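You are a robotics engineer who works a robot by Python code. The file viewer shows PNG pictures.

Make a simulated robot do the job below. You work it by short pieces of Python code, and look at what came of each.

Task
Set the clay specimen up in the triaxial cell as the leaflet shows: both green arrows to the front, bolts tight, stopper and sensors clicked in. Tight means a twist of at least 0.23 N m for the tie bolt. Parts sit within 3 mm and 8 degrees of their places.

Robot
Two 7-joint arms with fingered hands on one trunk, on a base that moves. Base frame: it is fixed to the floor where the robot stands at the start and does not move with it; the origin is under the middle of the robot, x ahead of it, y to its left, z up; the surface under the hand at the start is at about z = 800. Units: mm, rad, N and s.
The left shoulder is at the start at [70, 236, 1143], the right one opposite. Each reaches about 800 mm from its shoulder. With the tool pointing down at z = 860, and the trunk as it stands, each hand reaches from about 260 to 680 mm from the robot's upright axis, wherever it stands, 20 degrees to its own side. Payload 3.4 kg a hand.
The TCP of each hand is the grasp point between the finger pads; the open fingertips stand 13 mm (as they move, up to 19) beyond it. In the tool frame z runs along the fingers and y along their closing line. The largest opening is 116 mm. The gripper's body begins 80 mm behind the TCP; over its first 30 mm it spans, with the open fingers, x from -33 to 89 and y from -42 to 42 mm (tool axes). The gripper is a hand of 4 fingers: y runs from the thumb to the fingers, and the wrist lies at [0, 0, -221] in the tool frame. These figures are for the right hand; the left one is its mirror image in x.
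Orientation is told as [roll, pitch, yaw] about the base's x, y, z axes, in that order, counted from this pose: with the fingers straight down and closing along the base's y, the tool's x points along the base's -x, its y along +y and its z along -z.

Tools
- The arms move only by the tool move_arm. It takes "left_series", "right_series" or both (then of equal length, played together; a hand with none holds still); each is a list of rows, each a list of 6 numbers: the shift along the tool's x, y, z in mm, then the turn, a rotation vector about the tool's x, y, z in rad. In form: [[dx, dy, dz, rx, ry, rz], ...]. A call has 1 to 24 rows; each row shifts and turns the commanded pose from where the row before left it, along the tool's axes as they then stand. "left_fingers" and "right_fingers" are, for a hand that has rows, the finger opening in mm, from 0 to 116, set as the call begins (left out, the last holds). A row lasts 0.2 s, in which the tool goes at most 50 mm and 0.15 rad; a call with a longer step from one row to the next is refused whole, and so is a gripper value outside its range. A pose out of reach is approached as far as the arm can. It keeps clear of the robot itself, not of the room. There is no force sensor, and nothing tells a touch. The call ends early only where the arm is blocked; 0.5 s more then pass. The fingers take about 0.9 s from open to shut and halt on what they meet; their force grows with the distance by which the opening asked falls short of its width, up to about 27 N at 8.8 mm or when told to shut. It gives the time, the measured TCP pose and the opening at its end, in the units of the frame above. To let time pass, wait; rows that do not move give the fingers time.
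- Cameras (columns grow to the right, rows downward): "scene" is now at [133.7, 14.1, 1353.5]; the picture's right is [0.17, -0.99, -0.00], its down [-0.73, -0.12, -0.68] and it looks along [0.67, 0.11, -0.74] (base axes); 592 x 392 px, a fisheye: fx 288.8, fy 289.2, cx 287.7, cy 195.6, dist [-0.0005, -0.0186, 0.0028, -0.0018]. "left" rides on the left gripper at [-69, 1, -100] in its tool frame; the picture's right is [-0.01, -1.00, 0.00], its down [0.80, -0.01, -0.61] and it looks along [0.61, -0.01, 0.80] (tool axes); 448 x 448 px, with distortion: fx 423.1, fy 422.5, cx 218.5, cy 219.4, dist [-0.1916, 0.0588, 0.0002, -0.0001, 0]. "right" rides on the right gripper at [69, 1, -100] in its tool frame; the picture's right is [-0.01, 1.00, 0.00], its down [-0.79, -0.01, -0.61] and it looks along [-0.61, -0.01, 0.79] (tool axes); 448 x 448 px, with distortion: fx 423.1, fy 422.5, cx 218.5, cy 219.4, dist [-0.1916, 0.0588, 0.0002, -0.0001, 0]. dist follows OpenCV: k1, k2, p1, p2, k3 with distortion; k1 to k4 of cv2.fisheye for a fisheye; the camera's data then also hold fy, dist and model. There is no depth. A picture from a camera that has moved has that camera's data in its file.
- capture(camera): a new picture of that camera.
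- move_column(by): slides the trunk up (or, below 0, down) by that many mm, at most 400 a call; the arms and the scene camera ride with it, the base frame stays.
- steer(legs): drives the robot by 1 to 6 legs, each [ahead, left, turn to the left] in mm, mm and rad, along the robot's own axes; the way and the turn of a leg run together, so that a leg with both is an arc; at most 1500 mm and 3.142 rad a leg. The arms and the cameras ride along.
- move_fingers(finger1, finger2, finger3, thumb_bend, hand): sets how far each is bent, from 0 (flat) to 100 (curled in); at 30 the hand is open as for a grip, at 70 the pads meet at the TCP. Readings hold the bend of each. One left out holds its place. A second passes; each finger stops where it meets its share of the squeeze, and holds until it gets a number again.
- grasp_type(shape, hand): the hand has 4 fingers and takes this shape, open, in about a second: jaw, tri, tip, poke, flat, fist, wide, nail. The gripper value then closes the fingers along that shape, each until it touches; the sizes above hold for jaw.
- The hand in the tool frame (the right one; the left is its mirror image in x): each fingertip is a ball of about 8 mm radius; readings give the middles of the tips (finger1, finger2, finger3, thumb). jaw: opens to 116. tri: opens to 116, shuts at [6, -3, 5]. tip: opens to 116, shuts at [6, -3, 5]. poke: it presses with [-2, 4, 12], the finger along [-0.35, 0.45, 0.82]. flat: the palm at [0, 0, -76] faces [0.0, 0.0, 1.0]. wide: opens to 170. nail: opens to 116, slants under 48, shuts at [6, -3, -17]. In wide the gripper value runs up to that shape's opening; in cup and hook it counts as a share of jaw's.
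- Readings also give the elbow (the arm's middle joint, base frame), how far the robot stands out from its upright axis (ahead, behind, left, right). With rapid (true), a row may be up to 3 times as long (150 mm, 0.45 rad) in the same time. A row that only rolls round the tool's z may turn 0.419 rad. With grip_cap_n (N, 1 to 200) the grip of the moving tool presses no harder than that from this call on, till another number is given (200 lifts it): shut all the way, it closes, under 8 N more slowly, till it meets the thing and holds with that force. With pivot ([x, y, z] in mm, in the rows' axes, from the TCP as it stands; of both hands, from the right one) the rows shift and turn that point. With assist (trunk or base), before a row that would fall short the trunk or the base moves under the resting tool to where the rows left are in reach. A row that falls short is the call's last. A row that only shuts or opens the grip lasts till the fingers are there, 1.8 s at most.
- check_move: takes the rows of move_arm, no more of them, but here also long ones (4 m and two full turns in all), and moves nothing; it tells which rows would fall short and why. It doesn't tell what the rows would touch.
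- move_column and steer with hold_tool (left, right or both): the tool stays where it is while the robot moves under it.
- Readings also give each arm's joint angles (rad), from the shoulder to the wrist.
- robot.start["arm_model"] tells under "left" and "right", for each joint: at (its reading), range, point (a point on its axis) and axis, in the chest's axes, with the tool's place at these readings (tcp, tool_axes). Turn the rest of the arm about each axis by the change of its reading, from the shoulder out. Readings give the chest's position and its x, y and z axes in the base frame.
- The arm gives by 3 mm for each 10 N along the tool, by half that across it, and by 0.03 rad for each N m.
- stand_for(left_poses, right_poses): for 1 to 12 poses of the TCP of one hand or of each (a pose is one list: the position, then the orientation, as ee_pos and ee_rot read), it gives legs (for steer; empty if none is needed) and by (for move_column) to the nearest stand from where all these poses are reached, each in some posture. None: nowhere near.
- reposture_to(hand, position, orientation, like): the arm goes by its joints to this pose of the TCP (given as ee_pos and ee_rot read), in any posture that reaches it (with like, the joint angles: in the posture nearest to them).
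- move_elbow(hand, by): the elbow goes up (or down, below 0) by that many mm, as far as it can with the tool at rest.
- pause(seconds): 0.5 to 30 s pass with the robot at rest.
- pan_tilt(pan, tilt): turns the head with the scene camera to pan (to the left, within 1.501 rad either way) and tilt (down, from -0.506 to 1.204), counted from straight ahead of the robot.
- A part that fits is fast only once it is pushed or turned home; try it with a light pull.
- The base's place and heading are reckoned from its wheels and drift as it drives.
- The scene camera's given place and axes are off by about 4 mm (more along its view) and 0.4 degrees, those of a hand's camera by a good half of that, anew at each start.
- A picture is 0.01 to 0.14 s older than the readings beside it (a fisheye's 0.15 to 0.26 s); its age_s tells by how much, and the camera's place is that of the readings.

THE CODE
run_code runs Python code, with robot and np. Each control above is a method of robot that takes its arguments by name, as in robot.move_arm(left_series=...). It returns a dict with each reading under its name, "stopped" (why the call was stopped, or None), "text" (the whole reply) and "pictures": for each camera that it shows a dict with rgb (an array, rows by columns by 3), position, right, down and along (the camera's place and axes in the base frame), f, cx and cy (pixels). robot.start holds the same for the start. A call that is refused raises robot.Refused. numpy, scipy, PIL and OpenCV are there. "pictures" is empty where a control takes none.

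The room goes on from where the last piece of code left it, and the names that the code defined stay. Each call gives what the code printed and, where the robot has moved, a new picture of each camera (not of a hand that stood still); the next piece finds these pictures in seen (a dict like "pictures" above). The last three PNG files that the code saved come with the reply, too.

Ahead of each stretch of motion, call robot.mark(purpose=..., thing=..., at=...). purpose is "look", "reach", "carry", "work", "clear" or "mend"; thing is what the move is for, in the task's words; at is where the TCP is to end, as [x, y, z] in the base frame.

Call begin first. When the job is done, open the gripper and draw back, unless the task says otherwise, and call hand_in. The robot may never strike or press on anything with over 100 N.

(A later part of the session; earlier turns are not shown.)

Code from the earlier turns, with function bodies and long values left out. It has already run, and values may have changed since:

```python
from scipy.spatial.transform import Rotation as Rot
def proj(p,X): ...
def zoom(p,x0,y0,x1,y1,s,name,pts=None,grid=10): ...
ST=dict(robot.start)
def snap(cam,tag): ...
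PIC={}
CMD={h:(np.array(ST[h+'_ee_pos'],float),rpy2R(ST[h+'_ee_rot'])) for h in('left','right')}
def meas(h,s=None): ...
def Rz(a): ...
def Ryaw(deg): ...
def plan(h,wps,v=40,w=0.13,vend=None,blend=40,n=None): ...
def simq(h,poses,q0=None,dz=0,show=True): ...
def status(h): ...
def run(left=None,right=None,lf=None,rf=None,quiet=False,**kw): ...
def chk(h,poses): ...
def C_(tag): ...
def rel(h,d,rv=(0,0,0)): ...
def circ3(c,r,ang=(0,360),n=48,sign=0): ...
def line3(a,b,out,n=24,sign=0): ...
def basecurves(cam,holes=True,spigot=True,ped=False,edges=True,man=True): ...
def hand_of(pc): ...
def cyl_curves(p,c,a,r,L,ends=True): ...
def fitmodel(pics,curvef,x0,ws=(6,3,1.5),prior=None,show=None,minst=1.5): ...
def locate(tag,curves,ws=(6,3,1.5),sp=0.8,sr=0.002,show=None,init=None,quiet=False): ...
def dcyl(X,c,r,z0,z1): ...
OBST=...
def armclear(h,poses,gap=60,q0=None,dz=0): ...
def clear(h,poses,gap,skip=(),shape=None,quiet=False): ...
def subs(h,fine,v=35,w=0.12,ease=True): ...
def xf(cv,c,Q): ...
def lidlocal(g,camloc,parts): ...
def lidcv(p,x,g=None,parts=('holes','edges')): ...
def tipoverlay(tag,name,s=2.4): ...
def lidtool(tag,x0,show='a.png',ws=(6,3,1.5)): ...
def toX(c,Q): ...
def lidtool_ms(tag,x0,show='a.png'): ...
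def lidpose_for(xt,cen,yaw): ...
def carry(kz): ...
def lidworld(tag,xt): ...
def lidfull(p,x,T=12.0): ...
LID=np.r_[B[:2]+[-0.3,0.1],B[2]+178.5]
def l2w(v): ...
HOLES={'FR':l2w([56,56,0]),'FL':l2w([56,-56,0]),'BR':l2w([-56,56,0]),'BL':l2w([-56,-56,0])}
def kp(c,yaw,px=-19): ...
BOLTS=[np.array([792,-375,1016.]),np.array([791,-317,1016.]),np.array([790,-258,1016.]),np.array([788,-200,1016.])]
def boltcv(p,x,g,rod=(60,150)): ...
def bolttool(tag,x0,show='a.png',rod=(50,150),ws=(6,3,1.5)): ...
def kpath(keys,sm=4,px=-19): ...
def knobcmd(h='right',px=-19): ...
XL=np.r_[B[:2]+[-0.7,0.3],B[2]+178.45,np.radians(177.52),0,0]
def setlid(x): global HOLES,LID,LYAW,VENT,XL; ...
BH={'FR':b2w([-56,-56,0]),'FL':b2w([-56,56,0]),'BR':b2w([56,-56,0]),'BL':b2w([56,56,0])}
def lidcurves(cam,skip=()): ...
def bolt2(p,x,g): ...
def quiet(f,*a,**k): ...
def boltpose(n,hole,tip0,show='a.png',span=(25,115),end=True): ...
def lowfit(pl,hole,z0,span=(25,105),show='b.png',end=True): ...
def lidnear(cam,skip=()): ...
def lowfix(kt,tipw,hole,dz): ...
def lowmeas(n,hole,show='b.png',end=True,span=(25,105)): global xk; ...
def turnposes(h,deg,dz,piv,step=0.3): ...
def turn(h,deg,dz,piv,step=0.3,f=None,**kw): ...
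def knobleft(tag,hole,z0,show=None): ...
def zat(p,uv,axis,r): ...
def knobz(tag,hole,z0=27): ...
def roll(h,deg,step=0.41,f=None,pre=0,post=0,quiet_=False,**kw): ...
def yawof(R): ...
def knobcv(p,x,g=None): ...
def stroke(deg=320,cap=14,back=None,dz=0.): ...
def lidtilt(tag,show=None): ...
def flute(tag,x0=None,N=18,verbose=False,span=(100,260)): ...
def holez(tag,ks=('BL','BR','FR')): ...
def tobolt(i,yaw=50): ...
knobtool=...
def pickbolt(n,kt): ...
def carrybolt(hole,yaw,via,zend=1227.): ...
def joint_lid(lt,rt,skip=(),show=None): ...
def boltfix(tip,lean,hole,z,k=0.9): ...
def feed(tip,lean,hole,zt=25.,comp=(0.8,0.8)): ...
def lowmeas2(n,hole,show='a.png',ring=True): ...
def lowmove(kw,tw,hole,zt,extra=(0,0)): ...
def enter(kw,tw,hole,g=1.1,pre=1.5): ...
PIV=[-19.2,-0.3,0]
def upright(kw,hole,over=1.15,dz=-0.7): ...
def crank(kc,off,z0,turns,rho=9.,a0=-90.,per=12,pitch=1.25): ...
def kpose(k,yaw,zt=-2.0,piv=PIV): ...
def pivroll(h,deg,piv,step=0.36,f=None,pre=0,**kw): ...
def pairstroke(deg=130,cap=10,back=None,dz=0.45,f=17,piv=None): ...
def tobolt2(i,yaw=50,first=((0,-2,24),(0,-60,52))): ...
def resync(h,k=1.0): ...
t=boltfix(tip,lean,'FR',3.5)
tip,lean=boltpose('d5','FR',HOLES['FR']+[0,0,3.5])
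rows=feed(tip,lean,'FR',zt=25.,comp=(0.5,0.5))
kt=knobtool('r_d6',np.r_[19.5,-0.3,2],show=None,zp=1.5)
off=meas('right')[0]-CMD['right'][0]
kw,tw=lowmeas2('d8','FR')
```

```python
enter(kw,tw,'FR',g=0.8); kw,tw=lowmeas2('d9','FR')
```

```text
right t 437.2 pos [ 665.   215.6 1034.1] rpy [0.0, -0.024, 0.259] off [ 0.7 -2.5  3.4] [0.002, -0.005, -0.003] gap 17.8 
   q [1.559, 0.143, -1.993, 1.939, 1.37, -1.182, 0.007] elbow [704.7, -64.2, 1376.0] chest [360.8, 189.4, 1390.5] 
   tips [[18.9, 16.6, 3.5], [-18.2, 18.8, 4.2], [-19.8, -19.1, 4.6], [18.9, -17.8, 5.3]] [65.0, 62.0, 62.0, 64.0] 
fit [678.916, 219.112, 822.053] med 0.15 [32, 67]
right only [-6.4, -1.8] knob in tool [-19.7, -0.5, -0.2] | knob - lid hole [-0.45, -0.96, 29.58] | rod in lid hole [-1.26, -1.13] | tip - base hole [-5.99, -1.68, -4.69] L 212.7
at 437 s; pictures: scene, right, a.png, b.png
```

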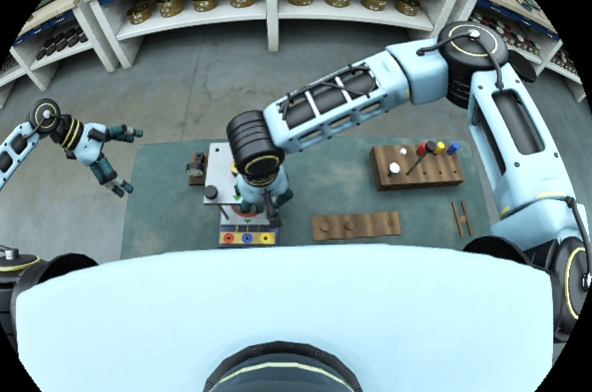

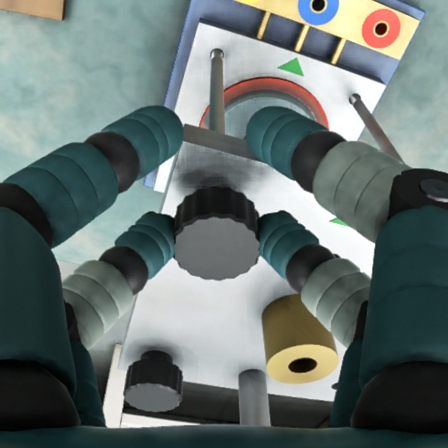

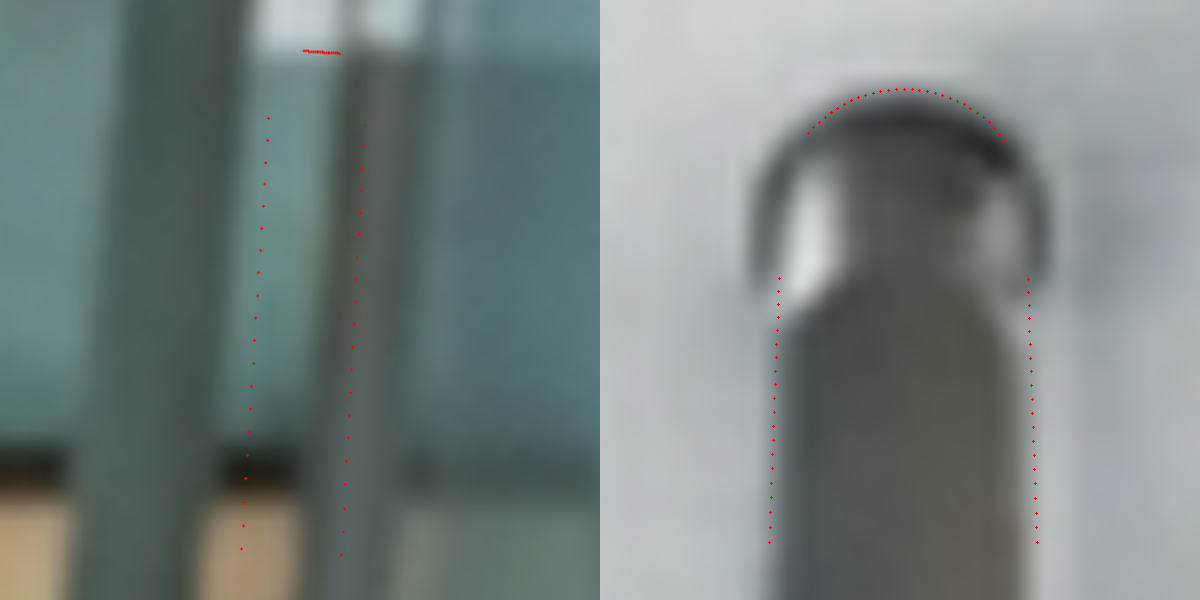

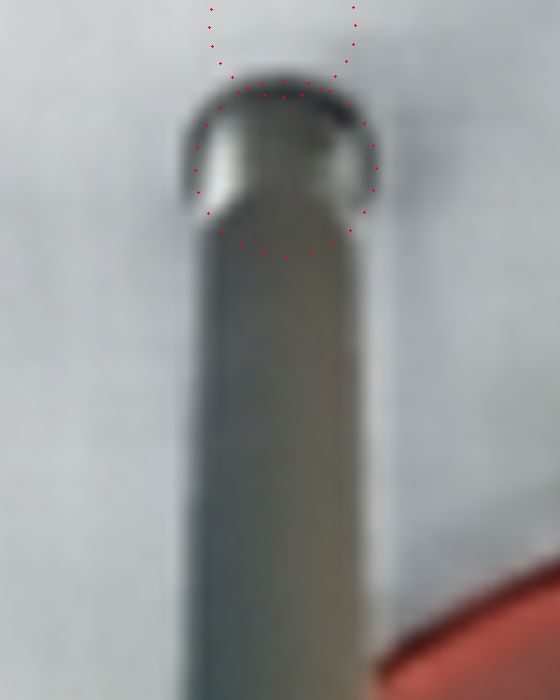

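```python
ps=upright(kw,'FR'); keep=CMD['right']; CMD['right']=ps[-1]
p2,_=turnposes('right',170,0.6,PIV,0.147); CMD['right']=keep
clear('right',ps+p2,22); S=simq('right',ps+p2)
robot.mark(purpose='work',thing='tie bolt',at=[float(v) for v in p2[-1][0]])
run(right=ps+p2)
snap('right','r_d10'); snap('left','l_d10'); kt=knobtool('r_d10',np.r_[19.5,-0.3,2],zp=1.5); knobz('l_d10','FR',28)
```

```text
shift [1.29, 0.77]
clearance {'post': (35, 24), 'bush': (7, 17), 'tube': (23, 24), 'kFL': (38, 11), 'kBR': (40, 22), 'lid': (11, 24)}
   0 [ 664.8  218.3 1030.6] [1.55, 0.13, -1.99, 1.91, 1.39, -1.18, -0.02] err 0.0 elbow [ 700.  -60. 1373.]
   6 [ 665.6  228.3 1030.3] [1.51, 0.11, -1.96, 1.86, 1.39, -1.21, 0.45] err 0.0 elbow [ 699.  -53. 1363.]
   12 [ 675.5  240.6 1030.1] [1.45, 0.09, -1.91, 1.79, 1.37, -1.26, 1.25] err 0.0 elbow [ 697.  -47. 1349.]
   18 [ 691.2  241.4 1030. ] [1.4, 0.11, -1.85, 1.74, 1.35, -1.31, 2.04] err 0.0 elbow [ 695.  -51. 1337.]
   24 [ 701.8  231.4 1029.8] [1.36, 0.15, -1.81, 1.74, 1.31, -1.35, 2.77] err 0.0 elbow [ 692.  -64. 1326.]
right t 443.2 pos [ 703.9  229.3 1033.5] rpy [-0.001, 0.0, -2.703] off [ 2.1 -2.1  3.7] [0.001, 0.0, 0.002] gap 17.8 
   q [1.363, 0.166, -1.799, 1.763, 1.312, -1.356, 2.775] elbow [694.3, -67.7, 1327.1] chest [360.1, 189.2, 1389.4] 
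   tips [[18.9, 16.6, 3.5], [-18.2, 18.8, 4.2], [-19.8, -19.1, 4.6], [18.9, -17.8, 5.3]] [65.0, 62.0, 62.0, 64.0] 
fit [19.576, -0.376, 0.98] med 0.47 [94]
knob top in tool [-19.58, -0.38, -0.98]
l_d10 knob top 27.75
at 443 s; pictures: scene, right, a.png
```

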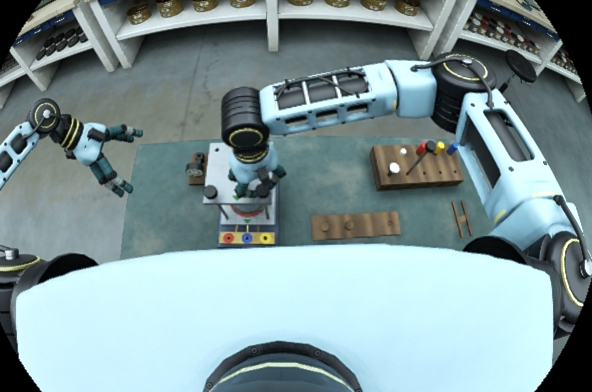

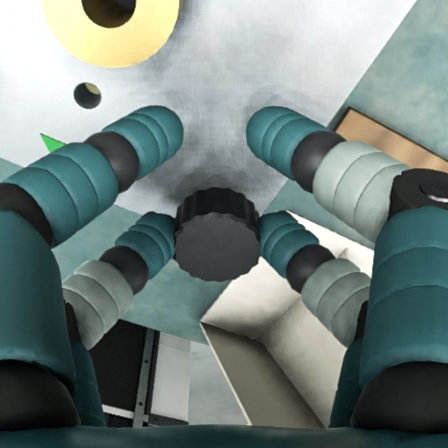

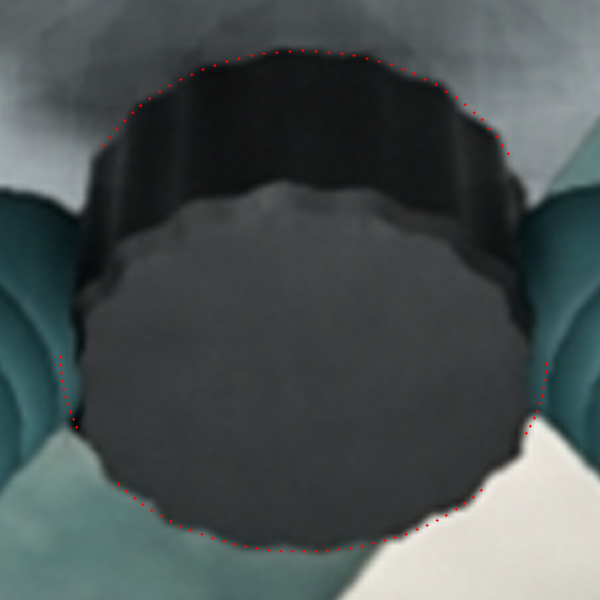

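```python
resync('right',0.7); p,R=meas('right'); kw_=p+R@kt; y0=yawof(CMD['right'][1]); print(kw_,y0)
tgt=np.r_[kw_[:2],1029.5]+(CMD['right'][0]-p)*0.5; p0=CMD['right'][0]
ps=[CMD['right']]+[(p0+(tgt-p0)*t,Ryaw(y0+8.2*(i+1))) for i,t in enumerate((0.25,0.6,0.9,1))]
run(right=ps,rf=36,quiet=True); roll('right',-(310-32.8),quiet_=True); status('right')
snap('right','r_d11'); kt=knobtool('r_d11',np.r_[0,0,3.],zp=1.5)
```

```text
[ 686.   221.3 1034.5] -154.91003512774682
right t 448.6 pos [ 686.   223.2 1029. ] rpy [-0.003, -0.001, 2.703] off [0.3 1.6 0.1] [0.003, -0.0, -0.004] gap 35.7 
   q [1.616, 0.093, -2.053, 1.836, 1.478, -1.094, -2.525] elbow [699.5, -51.0, 1391.7] chest [360.1, 189.7, 1392.4] 
   tips [[19.2, 26.1, 3.9], [-19.5, 26.0, 4.1], [-19.2, -25.7, 5.2], [18.8, -25.3, 5.4]] [58.0, 58.0, 57.0, 58.0] 
fit [0.136, 1.088, 5.27] med 0.53 [96]
knob top in tool [-0.14, 1.09, -5.27]
at 449 s; pictures: scene, right, a.png
```

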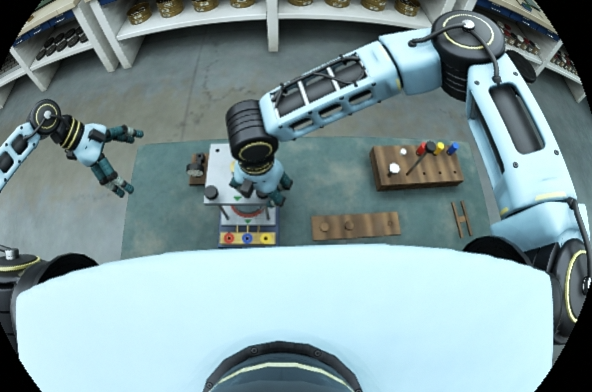

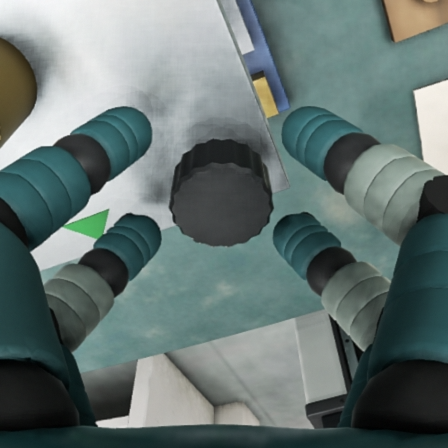

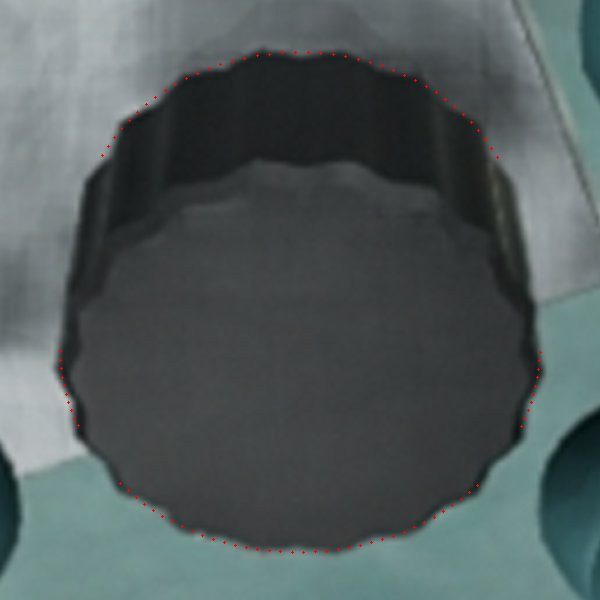

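```python
run(right=[rel('right',[0.3,1.3,0])]*2,rf=0,grip_cap_n=14,quiet=True); r=roll('right',308,step=0.36,quiet_=True)
z=27.75
for i in range(4):
    if i: 
        roll('right',-308,f=34,pre=1,quiet_=True); r=roll('right',308,step=0.36,f=0,pre=2,grip_cap_n=14,quiet_=True)
    t='d12%d'%i; snap('right','r_'+t); snap('left','l_'+t)
    z=knobz('l_'+t,'FR',z-1.07); kt=quiet(knobtool,'r_'+t,np.r_[0,0,4.-i],zp=1.5,show=None); print(kt.round(1),ST['right_finger_gap'],meas('right')[0]-CMD['right'][0],round(yawof(meas('right')[1]),1))
    if r['stopped']: break
status('right')
```

```text
l_d120 knob top 26.39
[-0.1 -0.1 -5.3] 0.8 [-0.5  0.3 -1.1] -153.4
l_d121 knob top 25.45
[-0.4 -0.8 -4.5] 0.8 [-0.7 -0.7 -1.7] -153.0
l_d122 knob top 25.21
[-0.5 -0.4 -3.4] 0.7 [ 0.9 -0.1 -1.8] -153.0
l_d123 knob top 24.43
[ 1.1 -0.8 -3.2] 0.0 [-0.6  0.3 -1.2] -153.0
right t 483.8 pos [ 684.8  220.6 1027.7] rpy [0.004, 0.004, -2.671] off [-0.6  0.3 -1.2] [-0.002, -0.005, -0.002] gap 0.0 
   q [1.347, 0.195, -1.829, 1.841, 1.262, -1.347, 2.803] elbow [692.6, -77.5, 1328.0] chest [361.8, 189.7, 1393.4] 
   tips [[19.3, 7.2, 3.8], [-18.0, 6.1, 4.2], [-19.0, -8.2, 3.8], [18.5, -4.2, 2.6]] [70.0, 71.0, 71.0, 71.0]
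at 484 s; pictures: scene, right
```

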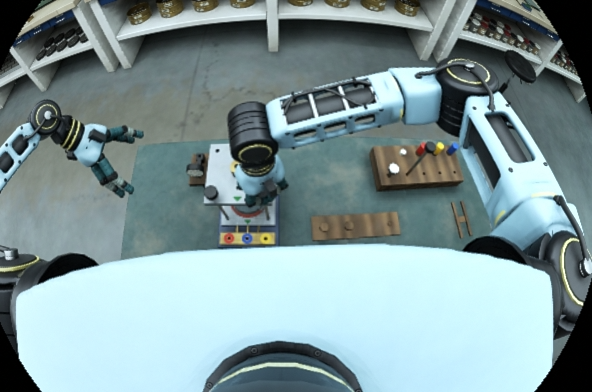

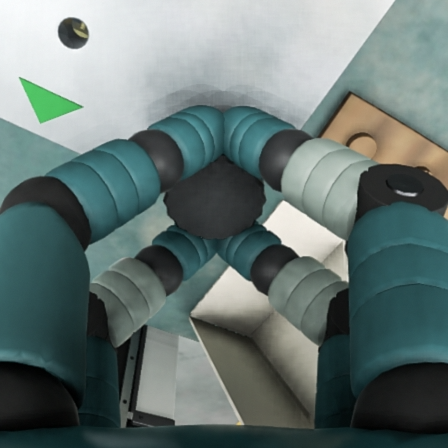

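```python
OBST['kFR']=(HOLES['FR'][:2],15,LID[2],LID[2]+25)
BOLTS[3]=np.array([788.3,-196.8,1017.])
def topath(keys,v=48,w=0.147,sm=3):
    """keys: (TCP position, yaw); smoothed path of rows"""
    A=[np.r_[CMD['right'][0],keys[0][1]]]
    for c,a in keys[1:]:
        a0=A[-1].copy(); a1=np.r_[c,a]; k=int(max(np.linalg.norm(a1[:3]-a0[:3])/6,abs(a1[3]-a0[3])/2))+1
        A+=[a0+(a1-a0)*t for t in (np.arange(k)+1)/k]
    A=np.array(A); n=len(A); A=np.array([A[i-min(sm,i,n-1-i):i+min(sm,i,n-1-i)+1].mean(0) for i in range(1,n)])
    return subs('right',[(a[:3],Ryaw(a[3])) for a in A],v=v,w=w)
p0=CMD['right'][0]; y0=yawof(CMD['right'][1]); e=kp(BOLTS[3]+[0,0,18],50)[0]
ps=[CMD['right']]+topath([(p0,y0),(p0+[0,0,28],y0+12),(p0+[15,-50,52],y0+42),(e+[-10,50,42],22),(e+[0,0,22],43),(e,50)])
print(len(ps)); clear('right',ps,40,skip=('kFR',)); clear('right',ps[4:],40); armclear('right',ps,40); _=simq('right',ps); chk('right',ps)
```

```text
27
clearance {'post': (48, 0), 'bush': (33, 0), 'tube': (23, 0), 'bolts': (11, 26), 'kFL': (43, 0), 'lid': (10, 0)}
clearance {'bolts': (11, 22), 'kFR': (27, 0)}
right leaflet clearance (116, 'hand', 7) max ik err 0.0 end q [1.63, 1.33, -2.06, 1.78, 1.49, -1.15, -1.99] elbow [ 515. -308. 1386.]
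   0 [ 685.4  220.3 1028.9] [1.35, 0.19, -1.82, 1.82, 1.28, -1.35, 2.78] err 0.0 elbow [ 692.  -75. 1326.]
   6 [ 702.2  161.1 1080.7] [1.51, 0.42, -1.81, 2.01, 1.4, -1.36, 1.91] err 0.0 elbow [ 686. -135. 1371.]
   12 [ 726.5   38.4 1081.4] [1.6, 0.85, -1.91, 2.15, 1.41, -1.29, 0.76] err 0.0 elbow [ 627. -236. 1391.]
   18 [ 750.9  -84.6 1081.8] [1.68, 1.2, -1.99, 2.1, 1.44, -1.27, -0.52] err 0.0 elbow [ 549. -293. 1396.]
   24 [ 774.6 -204.  1063. ] [1.68, 1.36, -2.03, 1.83, 1.5, -1.22, -1.8] err 0.0 elbow [ 509. -310. 1390.]
   26 [ 776.1 -211.4 1040. ] [1.63, 1.33, -2.06, 1.78, 1.49, -1.15, -1.99] err 0.0 elbow [ 515. -308. 1386.]
check: every row is in reach
right fingertips at the last pose, as now bent (base frame): [[749.0, -190.0, 1068.0], [782.0, -171.0, 1068.0], [789.0, -182.0, 1068.0], [755.0, -200.0, 1069.0]]
at 484 s; pictures: scene
```

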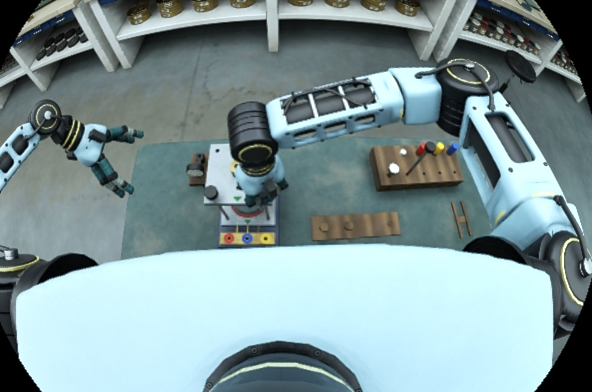

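```python
e=kp(BOLTS[3]+[0,0,18],15)[0]
ps=[CMD['right']]+topath([(p0,y0),(p0+[0,0,28],y0+10),(p0+[15,-50,52],y0+36),(e+[-10,50,42],-10),(e+[0,0,22],9),(e,15)])
print(len(ps)); clear('right',ps,40,skip=('kFR',)); armclear('right',ps,40)
robot.mark(purpose='reach',thing='tie bolt',at=[float(v) for v in ps[-1][0]-[0,0,26]])
run(right=ps,rf=40)
snap('right','r_e0'); snap('left','l_e0'); knobz('l_e0','FR',23.8); knobz('l_e0','BR',23.8); knobz('l_e0','FL',23)
p,R=meas('right'); x0=Ryaw(0)@(R.T@(BOLTS[3]-p)); print(x0); kt=knobtool('r_e0',x0)
```

```text
23
clearance {'post': (48, 0), 'bush': (33, 0), 'tube': (23, 0), 'bolts': (10, 22), 'kFL': (43, 0), 'lid': (10, 0)}
right leaflet clearance (117, 'hand', 7) max ik err 0.0 end q [1.61, 1.34, -2.04, 1.82, 1.47, -1.16, -1.34] elbow [ 513. -308. 1385.]
right t 489.7 pos [ 768.7 -202.3 1038.7] rpy [0.006, -0.005, 0.259] off [-1.2 -0.6 -1.3] [0.007, -0.003, -0.003] gap 40.0 
   q [1.578, 1.361, -1.993, 1.84, 1.459, -1.164, -1.335] elbow [506.9, -310.7, 1382.4] chest [360.9, 187.8, 1393.3] 
   tips [[18.4, 27.4, 4.9], [-19.0, 27.8, 4.3], [-18.9, -28.3, 4.6], [17.8, -28.2, 4.5]] [56.0, 56.0, 56.0, 56.0] 
l_e0 knob top 23.67
l_e0 knob top 24.27
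l_e0 knob top 23.41
[ 20.2   0.2 -21.8]
fit [23.279, -2.427, -22.314] med 0.39 [96]
knob top in tool [-23.28, -2.43, 22.31]
at 490 s; pictures: scene, right, a.png
```

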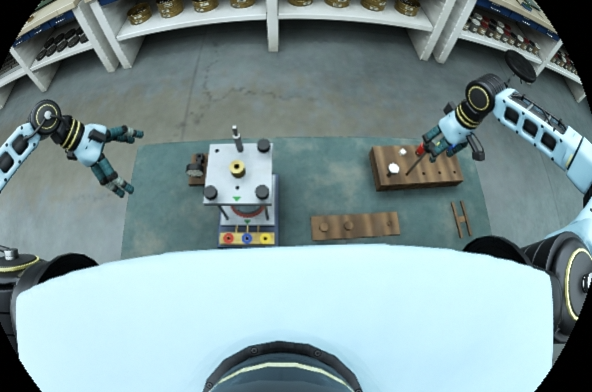

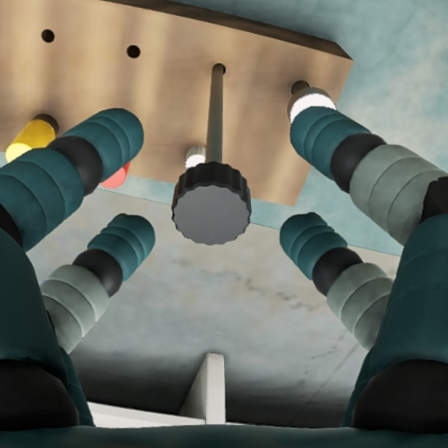

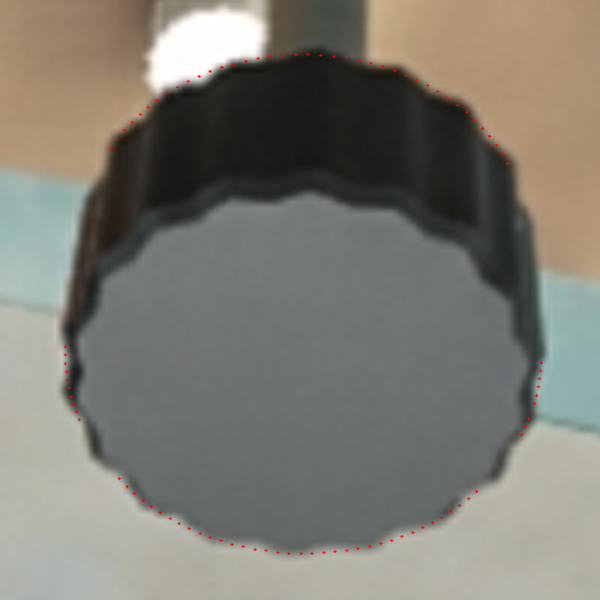

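```python
p,R=meas('right'); kw=p+R@kt+(CMD['right'][0]-p); print(kw)
t=kpose(kw,15,piv=[-19.5,-0.3]); p0=CMD['right'][0]; d=t[0]-p0
run(right=[(p0+d*[1,1,0.35],t[1]),(p0+d*[1,1,0.8],t[1]),t],quiet=True)
snap('right','r_e1'); kt=knobtool('r_e1',np.r_[19.5,-0.3,2],show=None,zp=1.5)
d=kt-np.array([-19.5,-0.3,-2.3]); d=np.where(abs(d)>0.4,d,0)
run(right=[rel('right',d)]*3,rf=17,grip_cap_n=12); snap('right','r_e2'); kt=knobtool('r_e2',np.r_[19.5,-0.3,2],zp=1.5)
OBST.pop('bolts',None)
hh=HOLES['BL']
ps=carrybolt('BL',-45,[(752,-100,1225,.25),(755,150,1264,.75),(762,285,1264,.92),(hh[0]-12,hh[1]-6,1250,.98)])
clear('right',ps,22); armclear('right',ps,22); _=simq('right',ps); chk('right',ps)
rod=np.array([[a[0]+a[1]@[-19,0,z] for z in (20,60,110,160,190,210)] for a in ps[4:]]).reshape(-1,3)
print({k:round(float(dcyl(rod,*OBST[k]).min())-4) for k in OBST}, len(ps))
```

```text
[ 793.1 -197.9 1017.8]
fit [19.876, -0.386, 1.676] med 0.41 [96]
knob top in tool [-19.88, -0.39, -1.68]
right t 493.3 pos [ 773.  -203.3 1014.1] rpy [0.006, -0.003, 0.261] off [-1.2 -0.6 -1.1] [0.007, -0.001, -0.001] gap 21.2 
   q [1.522, 1.312, -2.005, 1.78, 1.452, -1.096, -1.34] elbow [518.3, -305.6, 1378.1] chest [361.2, 187.7, 1393.3] 
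   tips [[18.7, 4.0, -1.6], [-18.4, 20.7, 4.2], [-19.3, -20.4, 4.3], [18.1, -8.8, 0.0]] [73.0, 62.0, 62.0, 65.0] 
fit [20.058, -0.174, 2.107] med 0.38 [91]
knob top in tool [-20.06, -0.17, -2.11]
[[778, -193, 896], [757, -180, 932], [752, -152, 966], [752, -122, 997], [752, -85, 1020], [753, -43, 1029], [753, 0, 1036], [754, 43, 1042], [754, 85, 1049], [755, 128, 1055], [756, 172, 1059], [758, 215, 1059], [761, 259, 1059], [775, 300, 1052], [795, 323, 1035], [802, 327, 1022]]
clearance {}
right leaflet clearance (181, 'hand', 0) max ik err 0.0 end q [1.84, -0.31, -1.72, 0.98, 1.92, -1.53, 0.47] elbow [ 670.   60. 1457.]
   0 [ 774.2 -202.7 1020.2] [1.53, 1.3, -2.0, 1.77, 1.46, -1.12, -1.34] err 0.0 elbow [ 522. -307. 1378.]
   5 [ 738.  -183.7 1142.5] [1.76, 1.51, -1.86, 2.09, 1.53, -1.48, -1.22] err 0.0 elbow [ 468. -321. 1393.]
   10 [ 734.6    3.8 1245.6] [1.92, 0.99, -1.69, 2.17, 1.82, -1.61, -0.2] err 0.0 elbow [ 589. -263. 1449.]
   15 [ 742.8  226.3 1269. ] [1.94, 0.18, -1.65, 1.67, 1.94, -1.53, 0.5] err 0.0 elbow [ 682.  -72. 1492.]
   19 [ 788.7  340.3 1232. ] [1.84, -0.31, -1.72, 0.98, 1.92, -1.53, 0.47] err 0.0 elbow [ 670.   60. 1457.]
check: every row is in reach
right fingertips at the last pose, as now bent (base frame): [[778.0, 356.0, 1234.0], [816.0, 340.0, 1229.0], [788.0, 312.0, 1229.0], [769.0, 346.0, 1233.0]]
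{'dial': 140, 'socket': 201, 'post': 27, 'bush': 22, 'tube': 36, 'table': 92, 'rack': 40, 'kFL': 76, 'kBR': 33, 'kFR': 62} 20
at 493 s; pictures: scene, right, a.png
```

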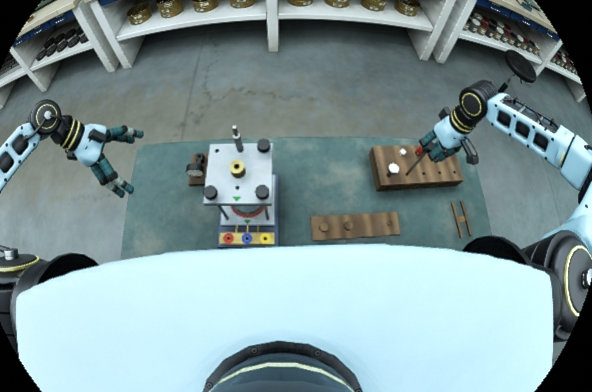

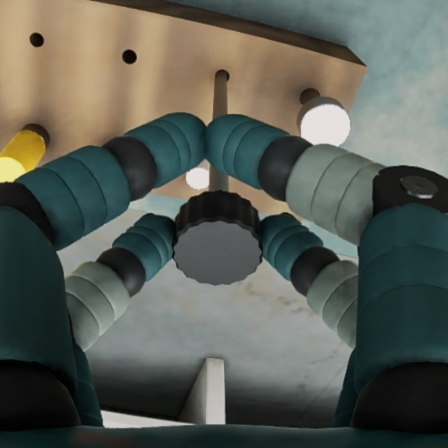

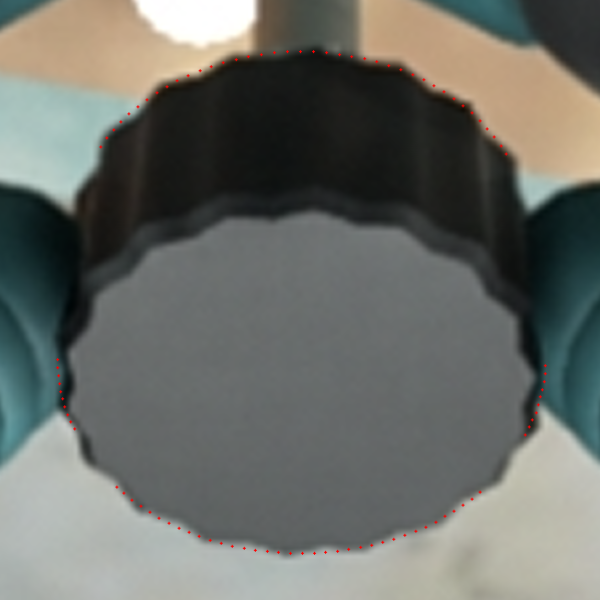

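```python
robot.mark(purpose='carry',thing='tie bolt',at=[789.,340.,1032.])
run(right=ps)
snap('left','l_e3'); snap('right','r_e3'); 
x=joint_lid('l_e3','r_e3'); print(XL-x)
tip,lean=boltpose('e4','BL',HOLES['BL']+[0,0,17],span=(25,80))
```

```text
right t 498.0 pos [ 789.2  340.8 1232.7] rpy [0.001, 0.003, -0.79] off [0.5 0.5 0.7] [0.003, 0.001, -0.005] gap 21.3 
   q [1.883, -0.291, -1.752, 1.028, 1.967, -1.497, 0.489] elbow [670.0, 54.8, 1464.3] chest [361.7, 190.2, 1393.4] 
   tips [[18.7, 5.5, -1.0], [-18.4, 20.7, 4.2], [-19.3, -20.4, 4.3], [19.8, -10.6, 1.0]] [73.0, 62.0, 62.0, 65.0] 
fit [742.849, 274.149, 3.077] med 0.29 [101, 50]
lid [-0.7, 0.14] 176.32
[ 0.3 -0.2  0.   0.   0.   0. ]
fit [800.136, 331.671, 1023.046, -0.0, 0.012] med 0.15 [46]
fit [800.116, 332.526, 1023.046, 0.036, 0.02, 211.211] med 0.15 [72]
tip-hole: left [-2.   4.8 17.9] right [-2.   5.7 17.9] => [-2.11, 5.7, 17.86] lean [0.0193, -0.0351]
at 498 s; pictures: scene, right, a.png, b.png
```

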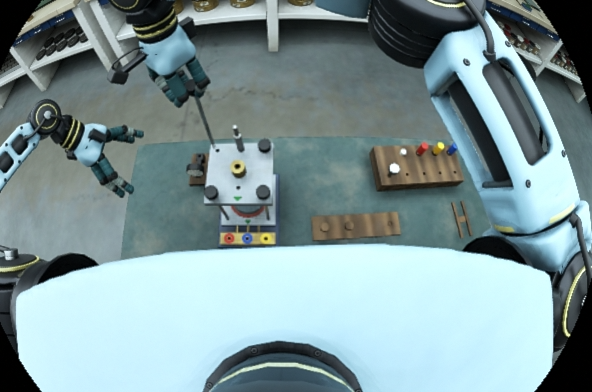

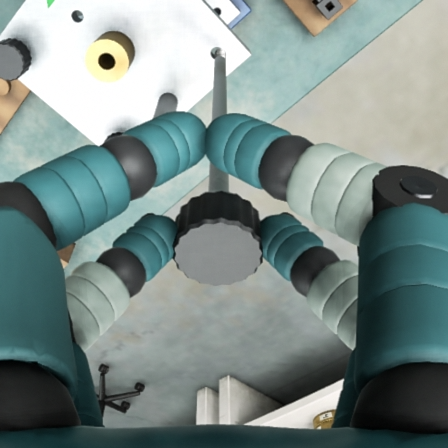

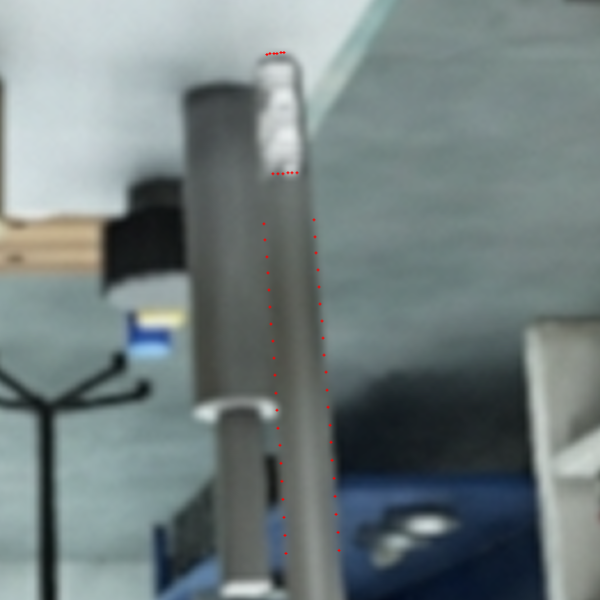

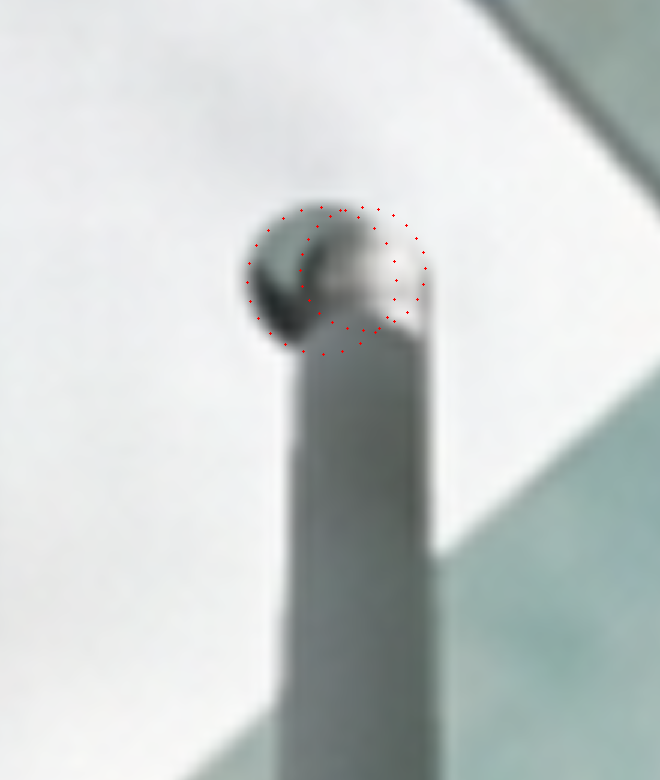

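```python
lidtilt('l_e3'); lidtilt('l_d3'); lidtilt('l_d0')
lean=np.array([0.014,-0.028])
t=boltfix(tip,lean,'BL',3.5); run(right=plan('right',[t],n=4))
tip,lean=boltpose('e5','BL',HOLES['BL']+[0,0,3.5],span=(25,95))
p,R=meas('right'); print('knob by arm',p+R@[-20,-0.2,-2]-HOLES['BL'])
```

```text
l_e3 [-0.24, -1.26, 178.16] [176.73, -0.34, -0.25]
l_d3 [-0.59, -1.51, 178.07] [176.73, -0.52, -0.29]
l_d0 [-0.74, -1.33, 178.13] [176.86, -0.43, -0.35]
right t 500.3 pos [ 788.   339.3 1217.6] rpy [-0.005, -0.025, -0.789] off [ 0.2 -0.8  0.4] [0.005, 0.0, -0.004] gap 21.0 
   q [1.868, -0.298, -1.777, 1.047, 1.944, -1.48, 0.51] elbow [668.8, 57.4, 1459.7] chest [361.9, 190.4, 1393.4] 
   tips [[18.7, 4.5, -1.0], [-18.4, 20.7, 4.2], [-19.3, -20.4, 4.3], [19.8, -10.6, 1.0]] [73.0, 62.0, 62.0, 65.0] 
fit [801.777, 326.662, 1009.385, -0.0, 0.002] med 0.17 [39]
fit [802.285, 326.648, 1009.385, 0.001, -0.008, 214.19] med 0.15 [80]
tip-hole: left [-0.3 -0.2  4.2] right [ 0.2 -0.2  4.2] => [-0.2, -0.06, 4.19] lean [0.0021, -0.0095]
knob by arm [ -0.2  -1.9 214.9]
at 500 s; pictures: scene, right, a.png, b.png
```

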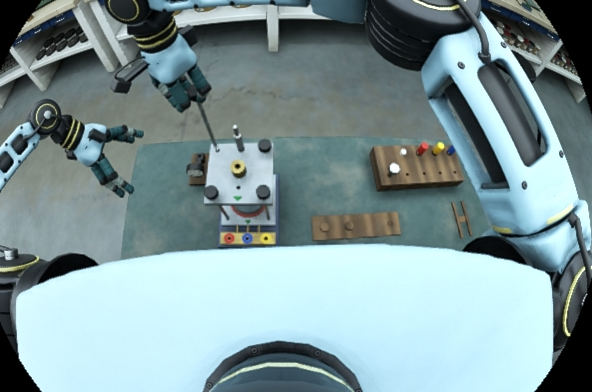

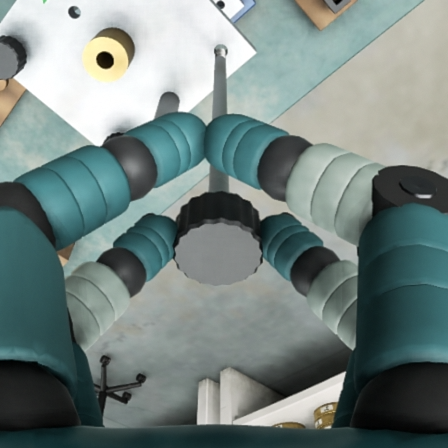

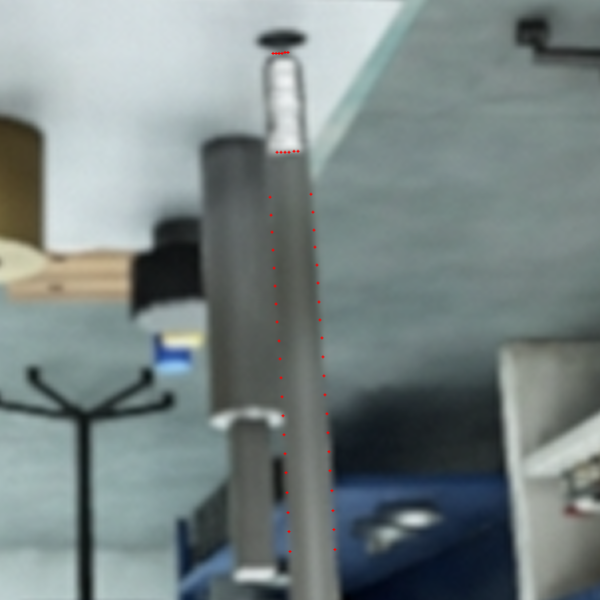

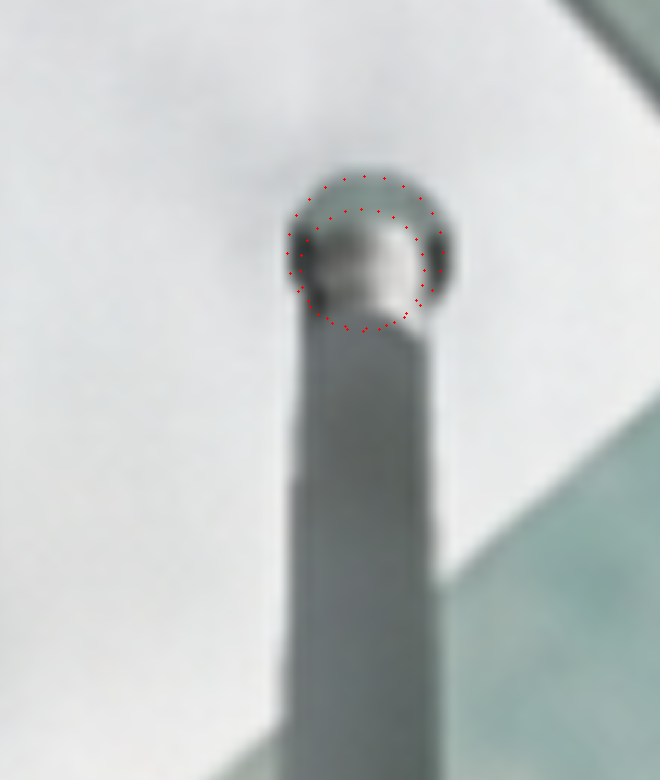

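```python
rows=feed(tip,lean,'BL',zt=25.,comp=(0.3,0.3)); clear('right',rows,22); chk('right',rows)
run(right=rows[:3],quiet=True); snap('right','r_e6'); snap('left','l_e6'); kt=knobtool('r_e6',np.r_[19.5,-0.3,2],show=None,zp=1.5); status('right')
off=meas('right')[0]-CMD['right'][0]
zoom(PIC['l_e6'],265,195,325,275,10,'c.png',grid=0)
if abs(kt[2]+1.8)<1.6 and off[2]<2.5:
    run(right=rows[3:]); kw,tw=lowmeas2('e7','BL')
```

```text
clearance {'post': (25, 9), 'bush': (41, 10), 'lid': (40, 10)}
check: every row is in reach
right fingertips at the last pose, as now bent (base frame): [[777.0, 358.0, 1061.0], [816.0, 342.0, 1057.0], [787.0, 314.0, 1057.0], [767.0, 348.0, 1059.0]]
fit [20.525, 0.022, 1.86] med 0.47 [92]
knob top in tool [-20.52, 0.02, -1.86]
right t 501.7 pos [ 788.3  339.5 1205.2] rpy [-0.005, -0.025, -0.789] off [ 0.4 -0.6  1.2] [0.005, 0.0, -0.004] gap 21.0 
   q [1.843, -0.298, -1.791, 1.058, 1.927, -1.459, 0.517] elbow [673.4, 59.7, 1453.5] chest [361.8, 190.4, 1393.4] 
   tips [[18.7, 4.5, -1.0], [-18.4, 20.7, 4.2], [-19.3, -20.4, 4.3], [19.8, -10.6, 1.0]] [73.0, 62.0, 62.0, 65.0] 
right t 504.1 pos [ 787.1  341.7 1060.1] rpy [-0.009, -0.036, -0.791] off [-0.6 -0.6  0.7] [0.002, -0.002, -0.006] gap 21.0 
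   q [1.532, -0.377, -1.957, 0.939, 1.737, -1.272, 0.513] elbow [667.8, 75.6, 1373.8] chest [362.4, 191.7, 1393.4] 
   tips [[18.7, 4.5, -1.0], [-18.4, 20.7, 4.2], [-19.3, -20.4, 4.3], [19.8, -10.6, 1.0]] [73.0, 62.0, 62.0, 65.0] 
fit [805.472, 323.781, 824.016] med 0.10 [9, 62]
right only [-3.18, 2.7] knob in tool [-20.6, 0.1, -1.7] | knob - lid hole [-0.37, 0.19, 56.93] | rod in lid hole [0.62, -0.68] | tip - base hole [3.27, -3.45, -2.72] L 238.1
at 504 s; pictures: scene, right, c.png, a.png, b.png
```

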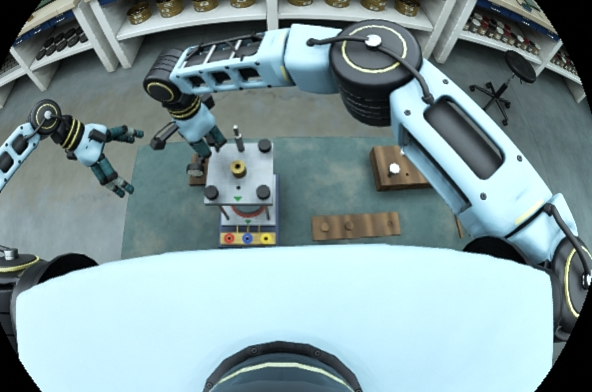

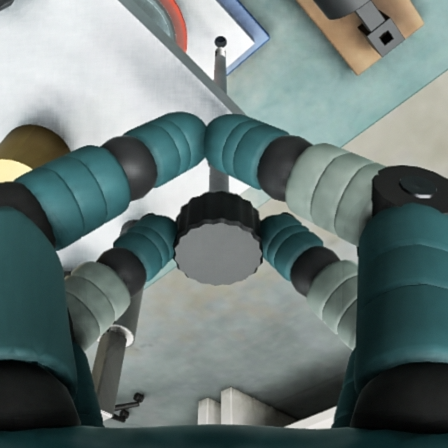

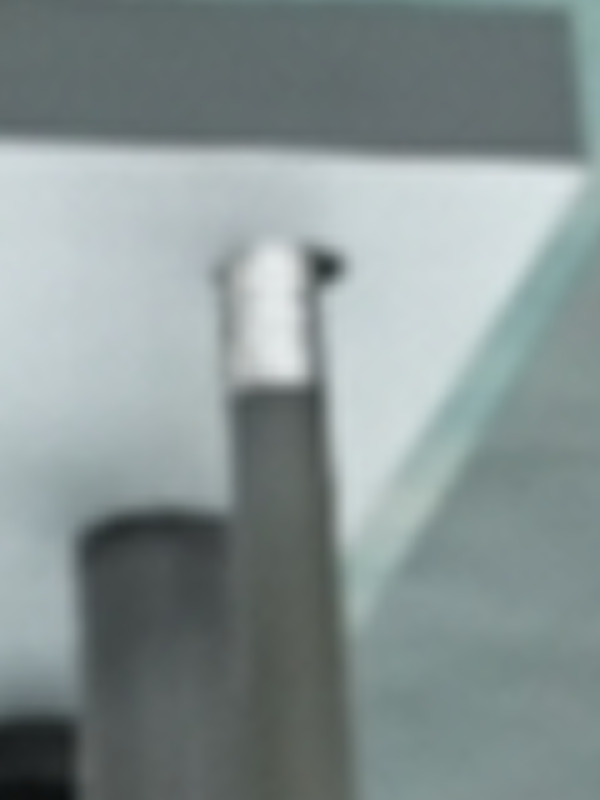

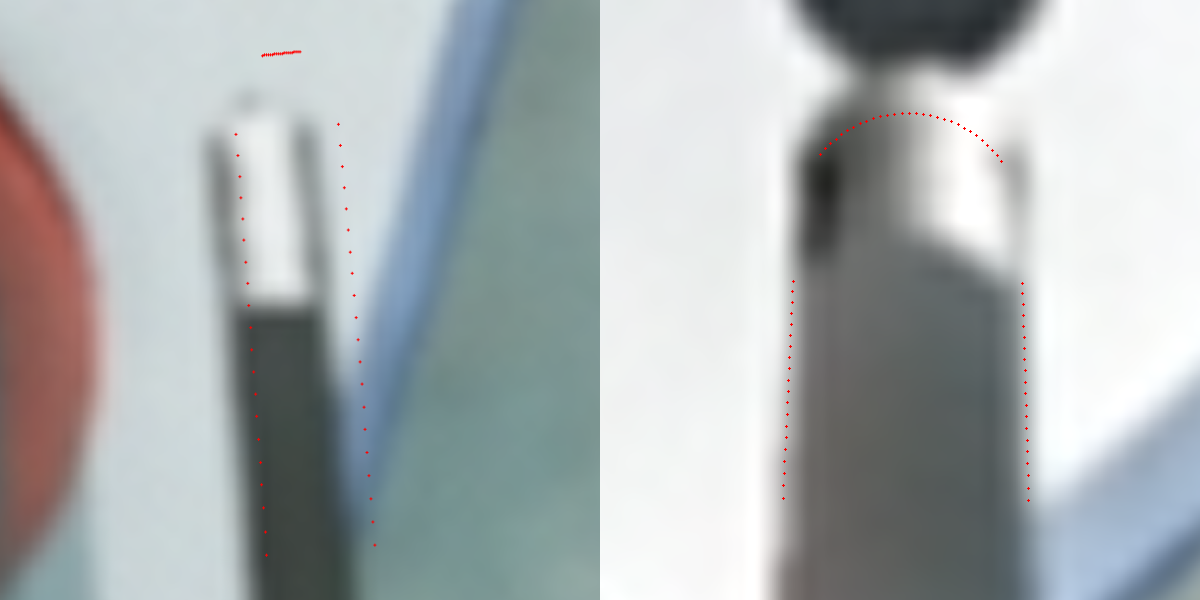

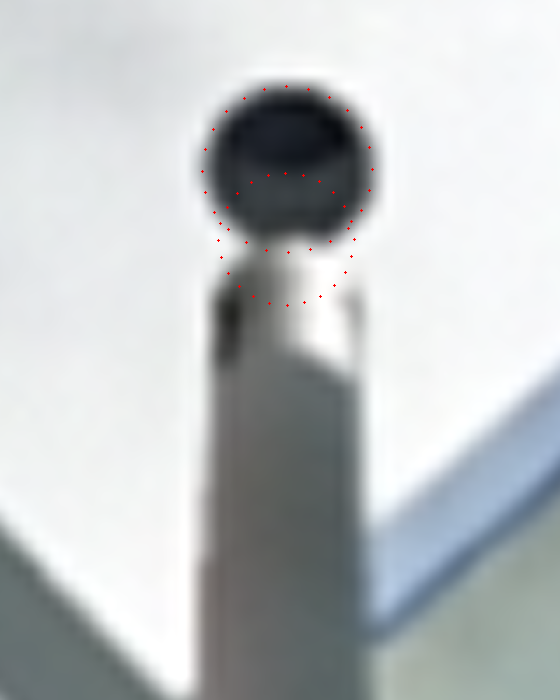

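```python
def lowmeas3(n,hole,show='a.png'):
    lt,rt='l_'+n,'r_'+n
    if lt not in PIC: snap('left',lt); snap('right',rt)
    pl=quiet(locate,lt,basecurves(C_(lt)['position'],spigot=False)); cam=C_(rt)['position']
    bc=basecurves(cam,spigot=False,man=False,holes=False)+[circ3(BH[k],4.7,n=24,sign=1) for k in BH]
    pr=quiet(locate,rt,bc+lidcv({'position':cam},XL,None,('bush',)),ws=(4,2,1.5),sp=1.2)
    kt=quiet(knobtool,rt,np.r_[19,-0.3,2.5],show=None,zp=1.5); hp,hR=hand_of(pr); kw=hp+hR@kt; z0=kw[2]-212.3
    def cv(p,y):
        y=np.array(y); a=(kw-y)/(kw-y)[2]; Q=Rot.from_rotvec([-a[1],a[0],0]).as_matrix(); cl=Q.T@(p['position']-y); az=np.degrees(np.arctan2(cl[1],cl[0])); Z=lambda z:np.array([0,0,z]); pp={'position':cl}
        if p['cam']=='right': c=cyl_curves(pp,Z(40),[0,0,1],3.9,30,ends=False)
        else: c=cyl_curves(pp,Z(45),[0,0,1],3.8,44,ends=False)+[line3(Z(20.4)+Rz(np.radians(az))@[3.4,-1.5,0],Z(20.4)+Rz(np.radians(az))@[3.4,1.5,0],Z(1),n=20,sign=-1)]
        return xf(c,y,Q)
    y=fitmodel([pl,pr],cv,np.r_[BH[hole][:2],z0],ws=(5,3,2,1.5),prior=[5,5,1],show=show,minst=1.0)
    a=(kw-y)/(kw-y)[2]; at=y+a*(LID[2]-6-y[2])
    print('knob in tool',kt.round(1).tolist(),'| knob - lid hole',(kw-HOLES[hole]).round(2).tolist(),'| rod in lid hole',(at-HOLES[hole])[:2].round(2).tolist(),'| tip - base hole',(y-BH[hole]).round(2).tolist(),'L %.1f'%(kw[2]-y[2]))
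    u=proj(pr,BH[hole]); zoom(PIC[rt],u[0]-20,u[1]-12,u[0]+20,u[1]+38,14,'b.png',grid=0,pts=np.vstack([proj(pr,circ3(BH[hole],4.7,n=24)[0]),proj(pr,circ3(y,3.8,n=24)[0])]))
    return kw,y
kw,tw=lowmeas3('e7','BL')
```

```text
fit [802.668, 326.618, 851.096] med 0.10 [60, 40]
knob in tool [-20.6, 0.1, -1.7] | knob - lid hole [-0.38, 0.19, 56.93] | rod in lid hole [-0.1, 0.06] | tip - base hole [0.47, -0.61, 24.36] L 211.0
at 504 s; pictures: a.png, b.png
```

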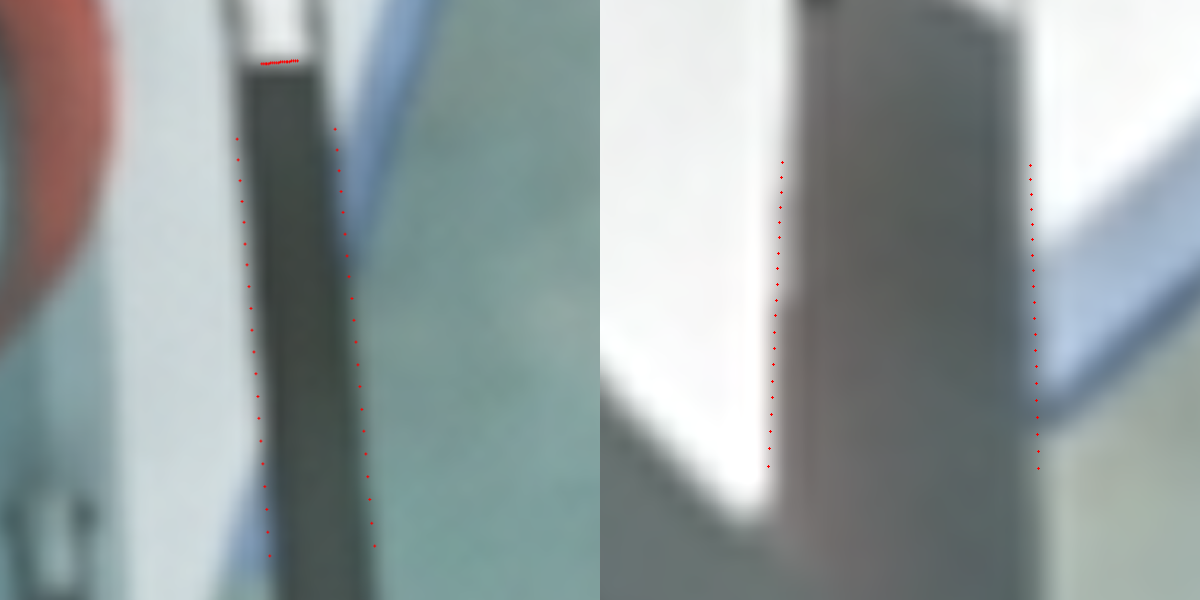

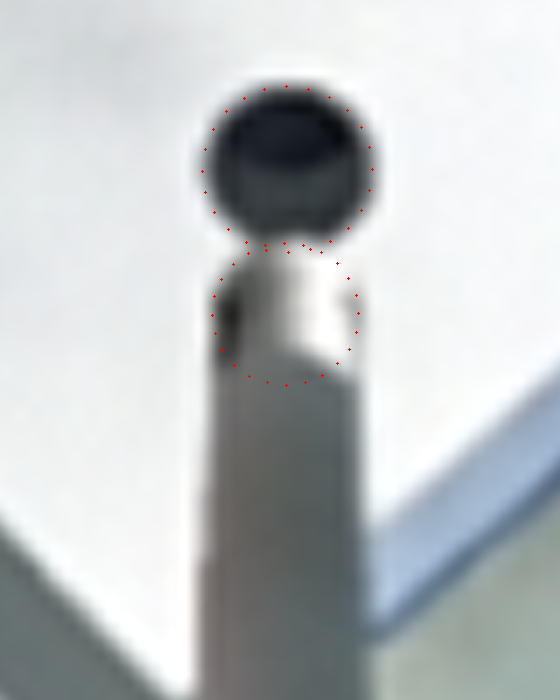

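```python
lowmove(kw,tw,'BL',5); kw,tw=lowmeas3('e8','BL')
```

```text
move [0.36, -0.27, -19.36]
right t 505.9 pos [ 787.8  340.6 1040.3] rpy [-0.009, -0.036, -0.789] off [-0.3 -1.4  0.3] [0.002, -0.002, -0.004] gap 21.0 
   q [1.468, -0.386, -1.95, 0.895, 1.681, -1.269, 0.497] elbow [667.3, 76.5, 1358.3] chest [362.1, 191.3, 1392.9] 
   tips [[18.7, 4.5, -1.0], [-18.4, 20.7, 4.2], [-19.3, -20.4, 4.3], [19.8, -10.6, 1.0]] [73.0, 62.0, 62.0, 65.0] 
fit [802.313, 327.671, 831.414] med 0.12 [60, 40]
knob in tool [-20.8, 0.0, -1.4] | knob - lid hole [1.01, -0.29, 37.71] | rod in lid hole [0.84, -0.06] | tip - base hole [0.11, 0.44, 4.67] L 211.5
at 506 s; pictures: scene, right, a.png, b.png
```

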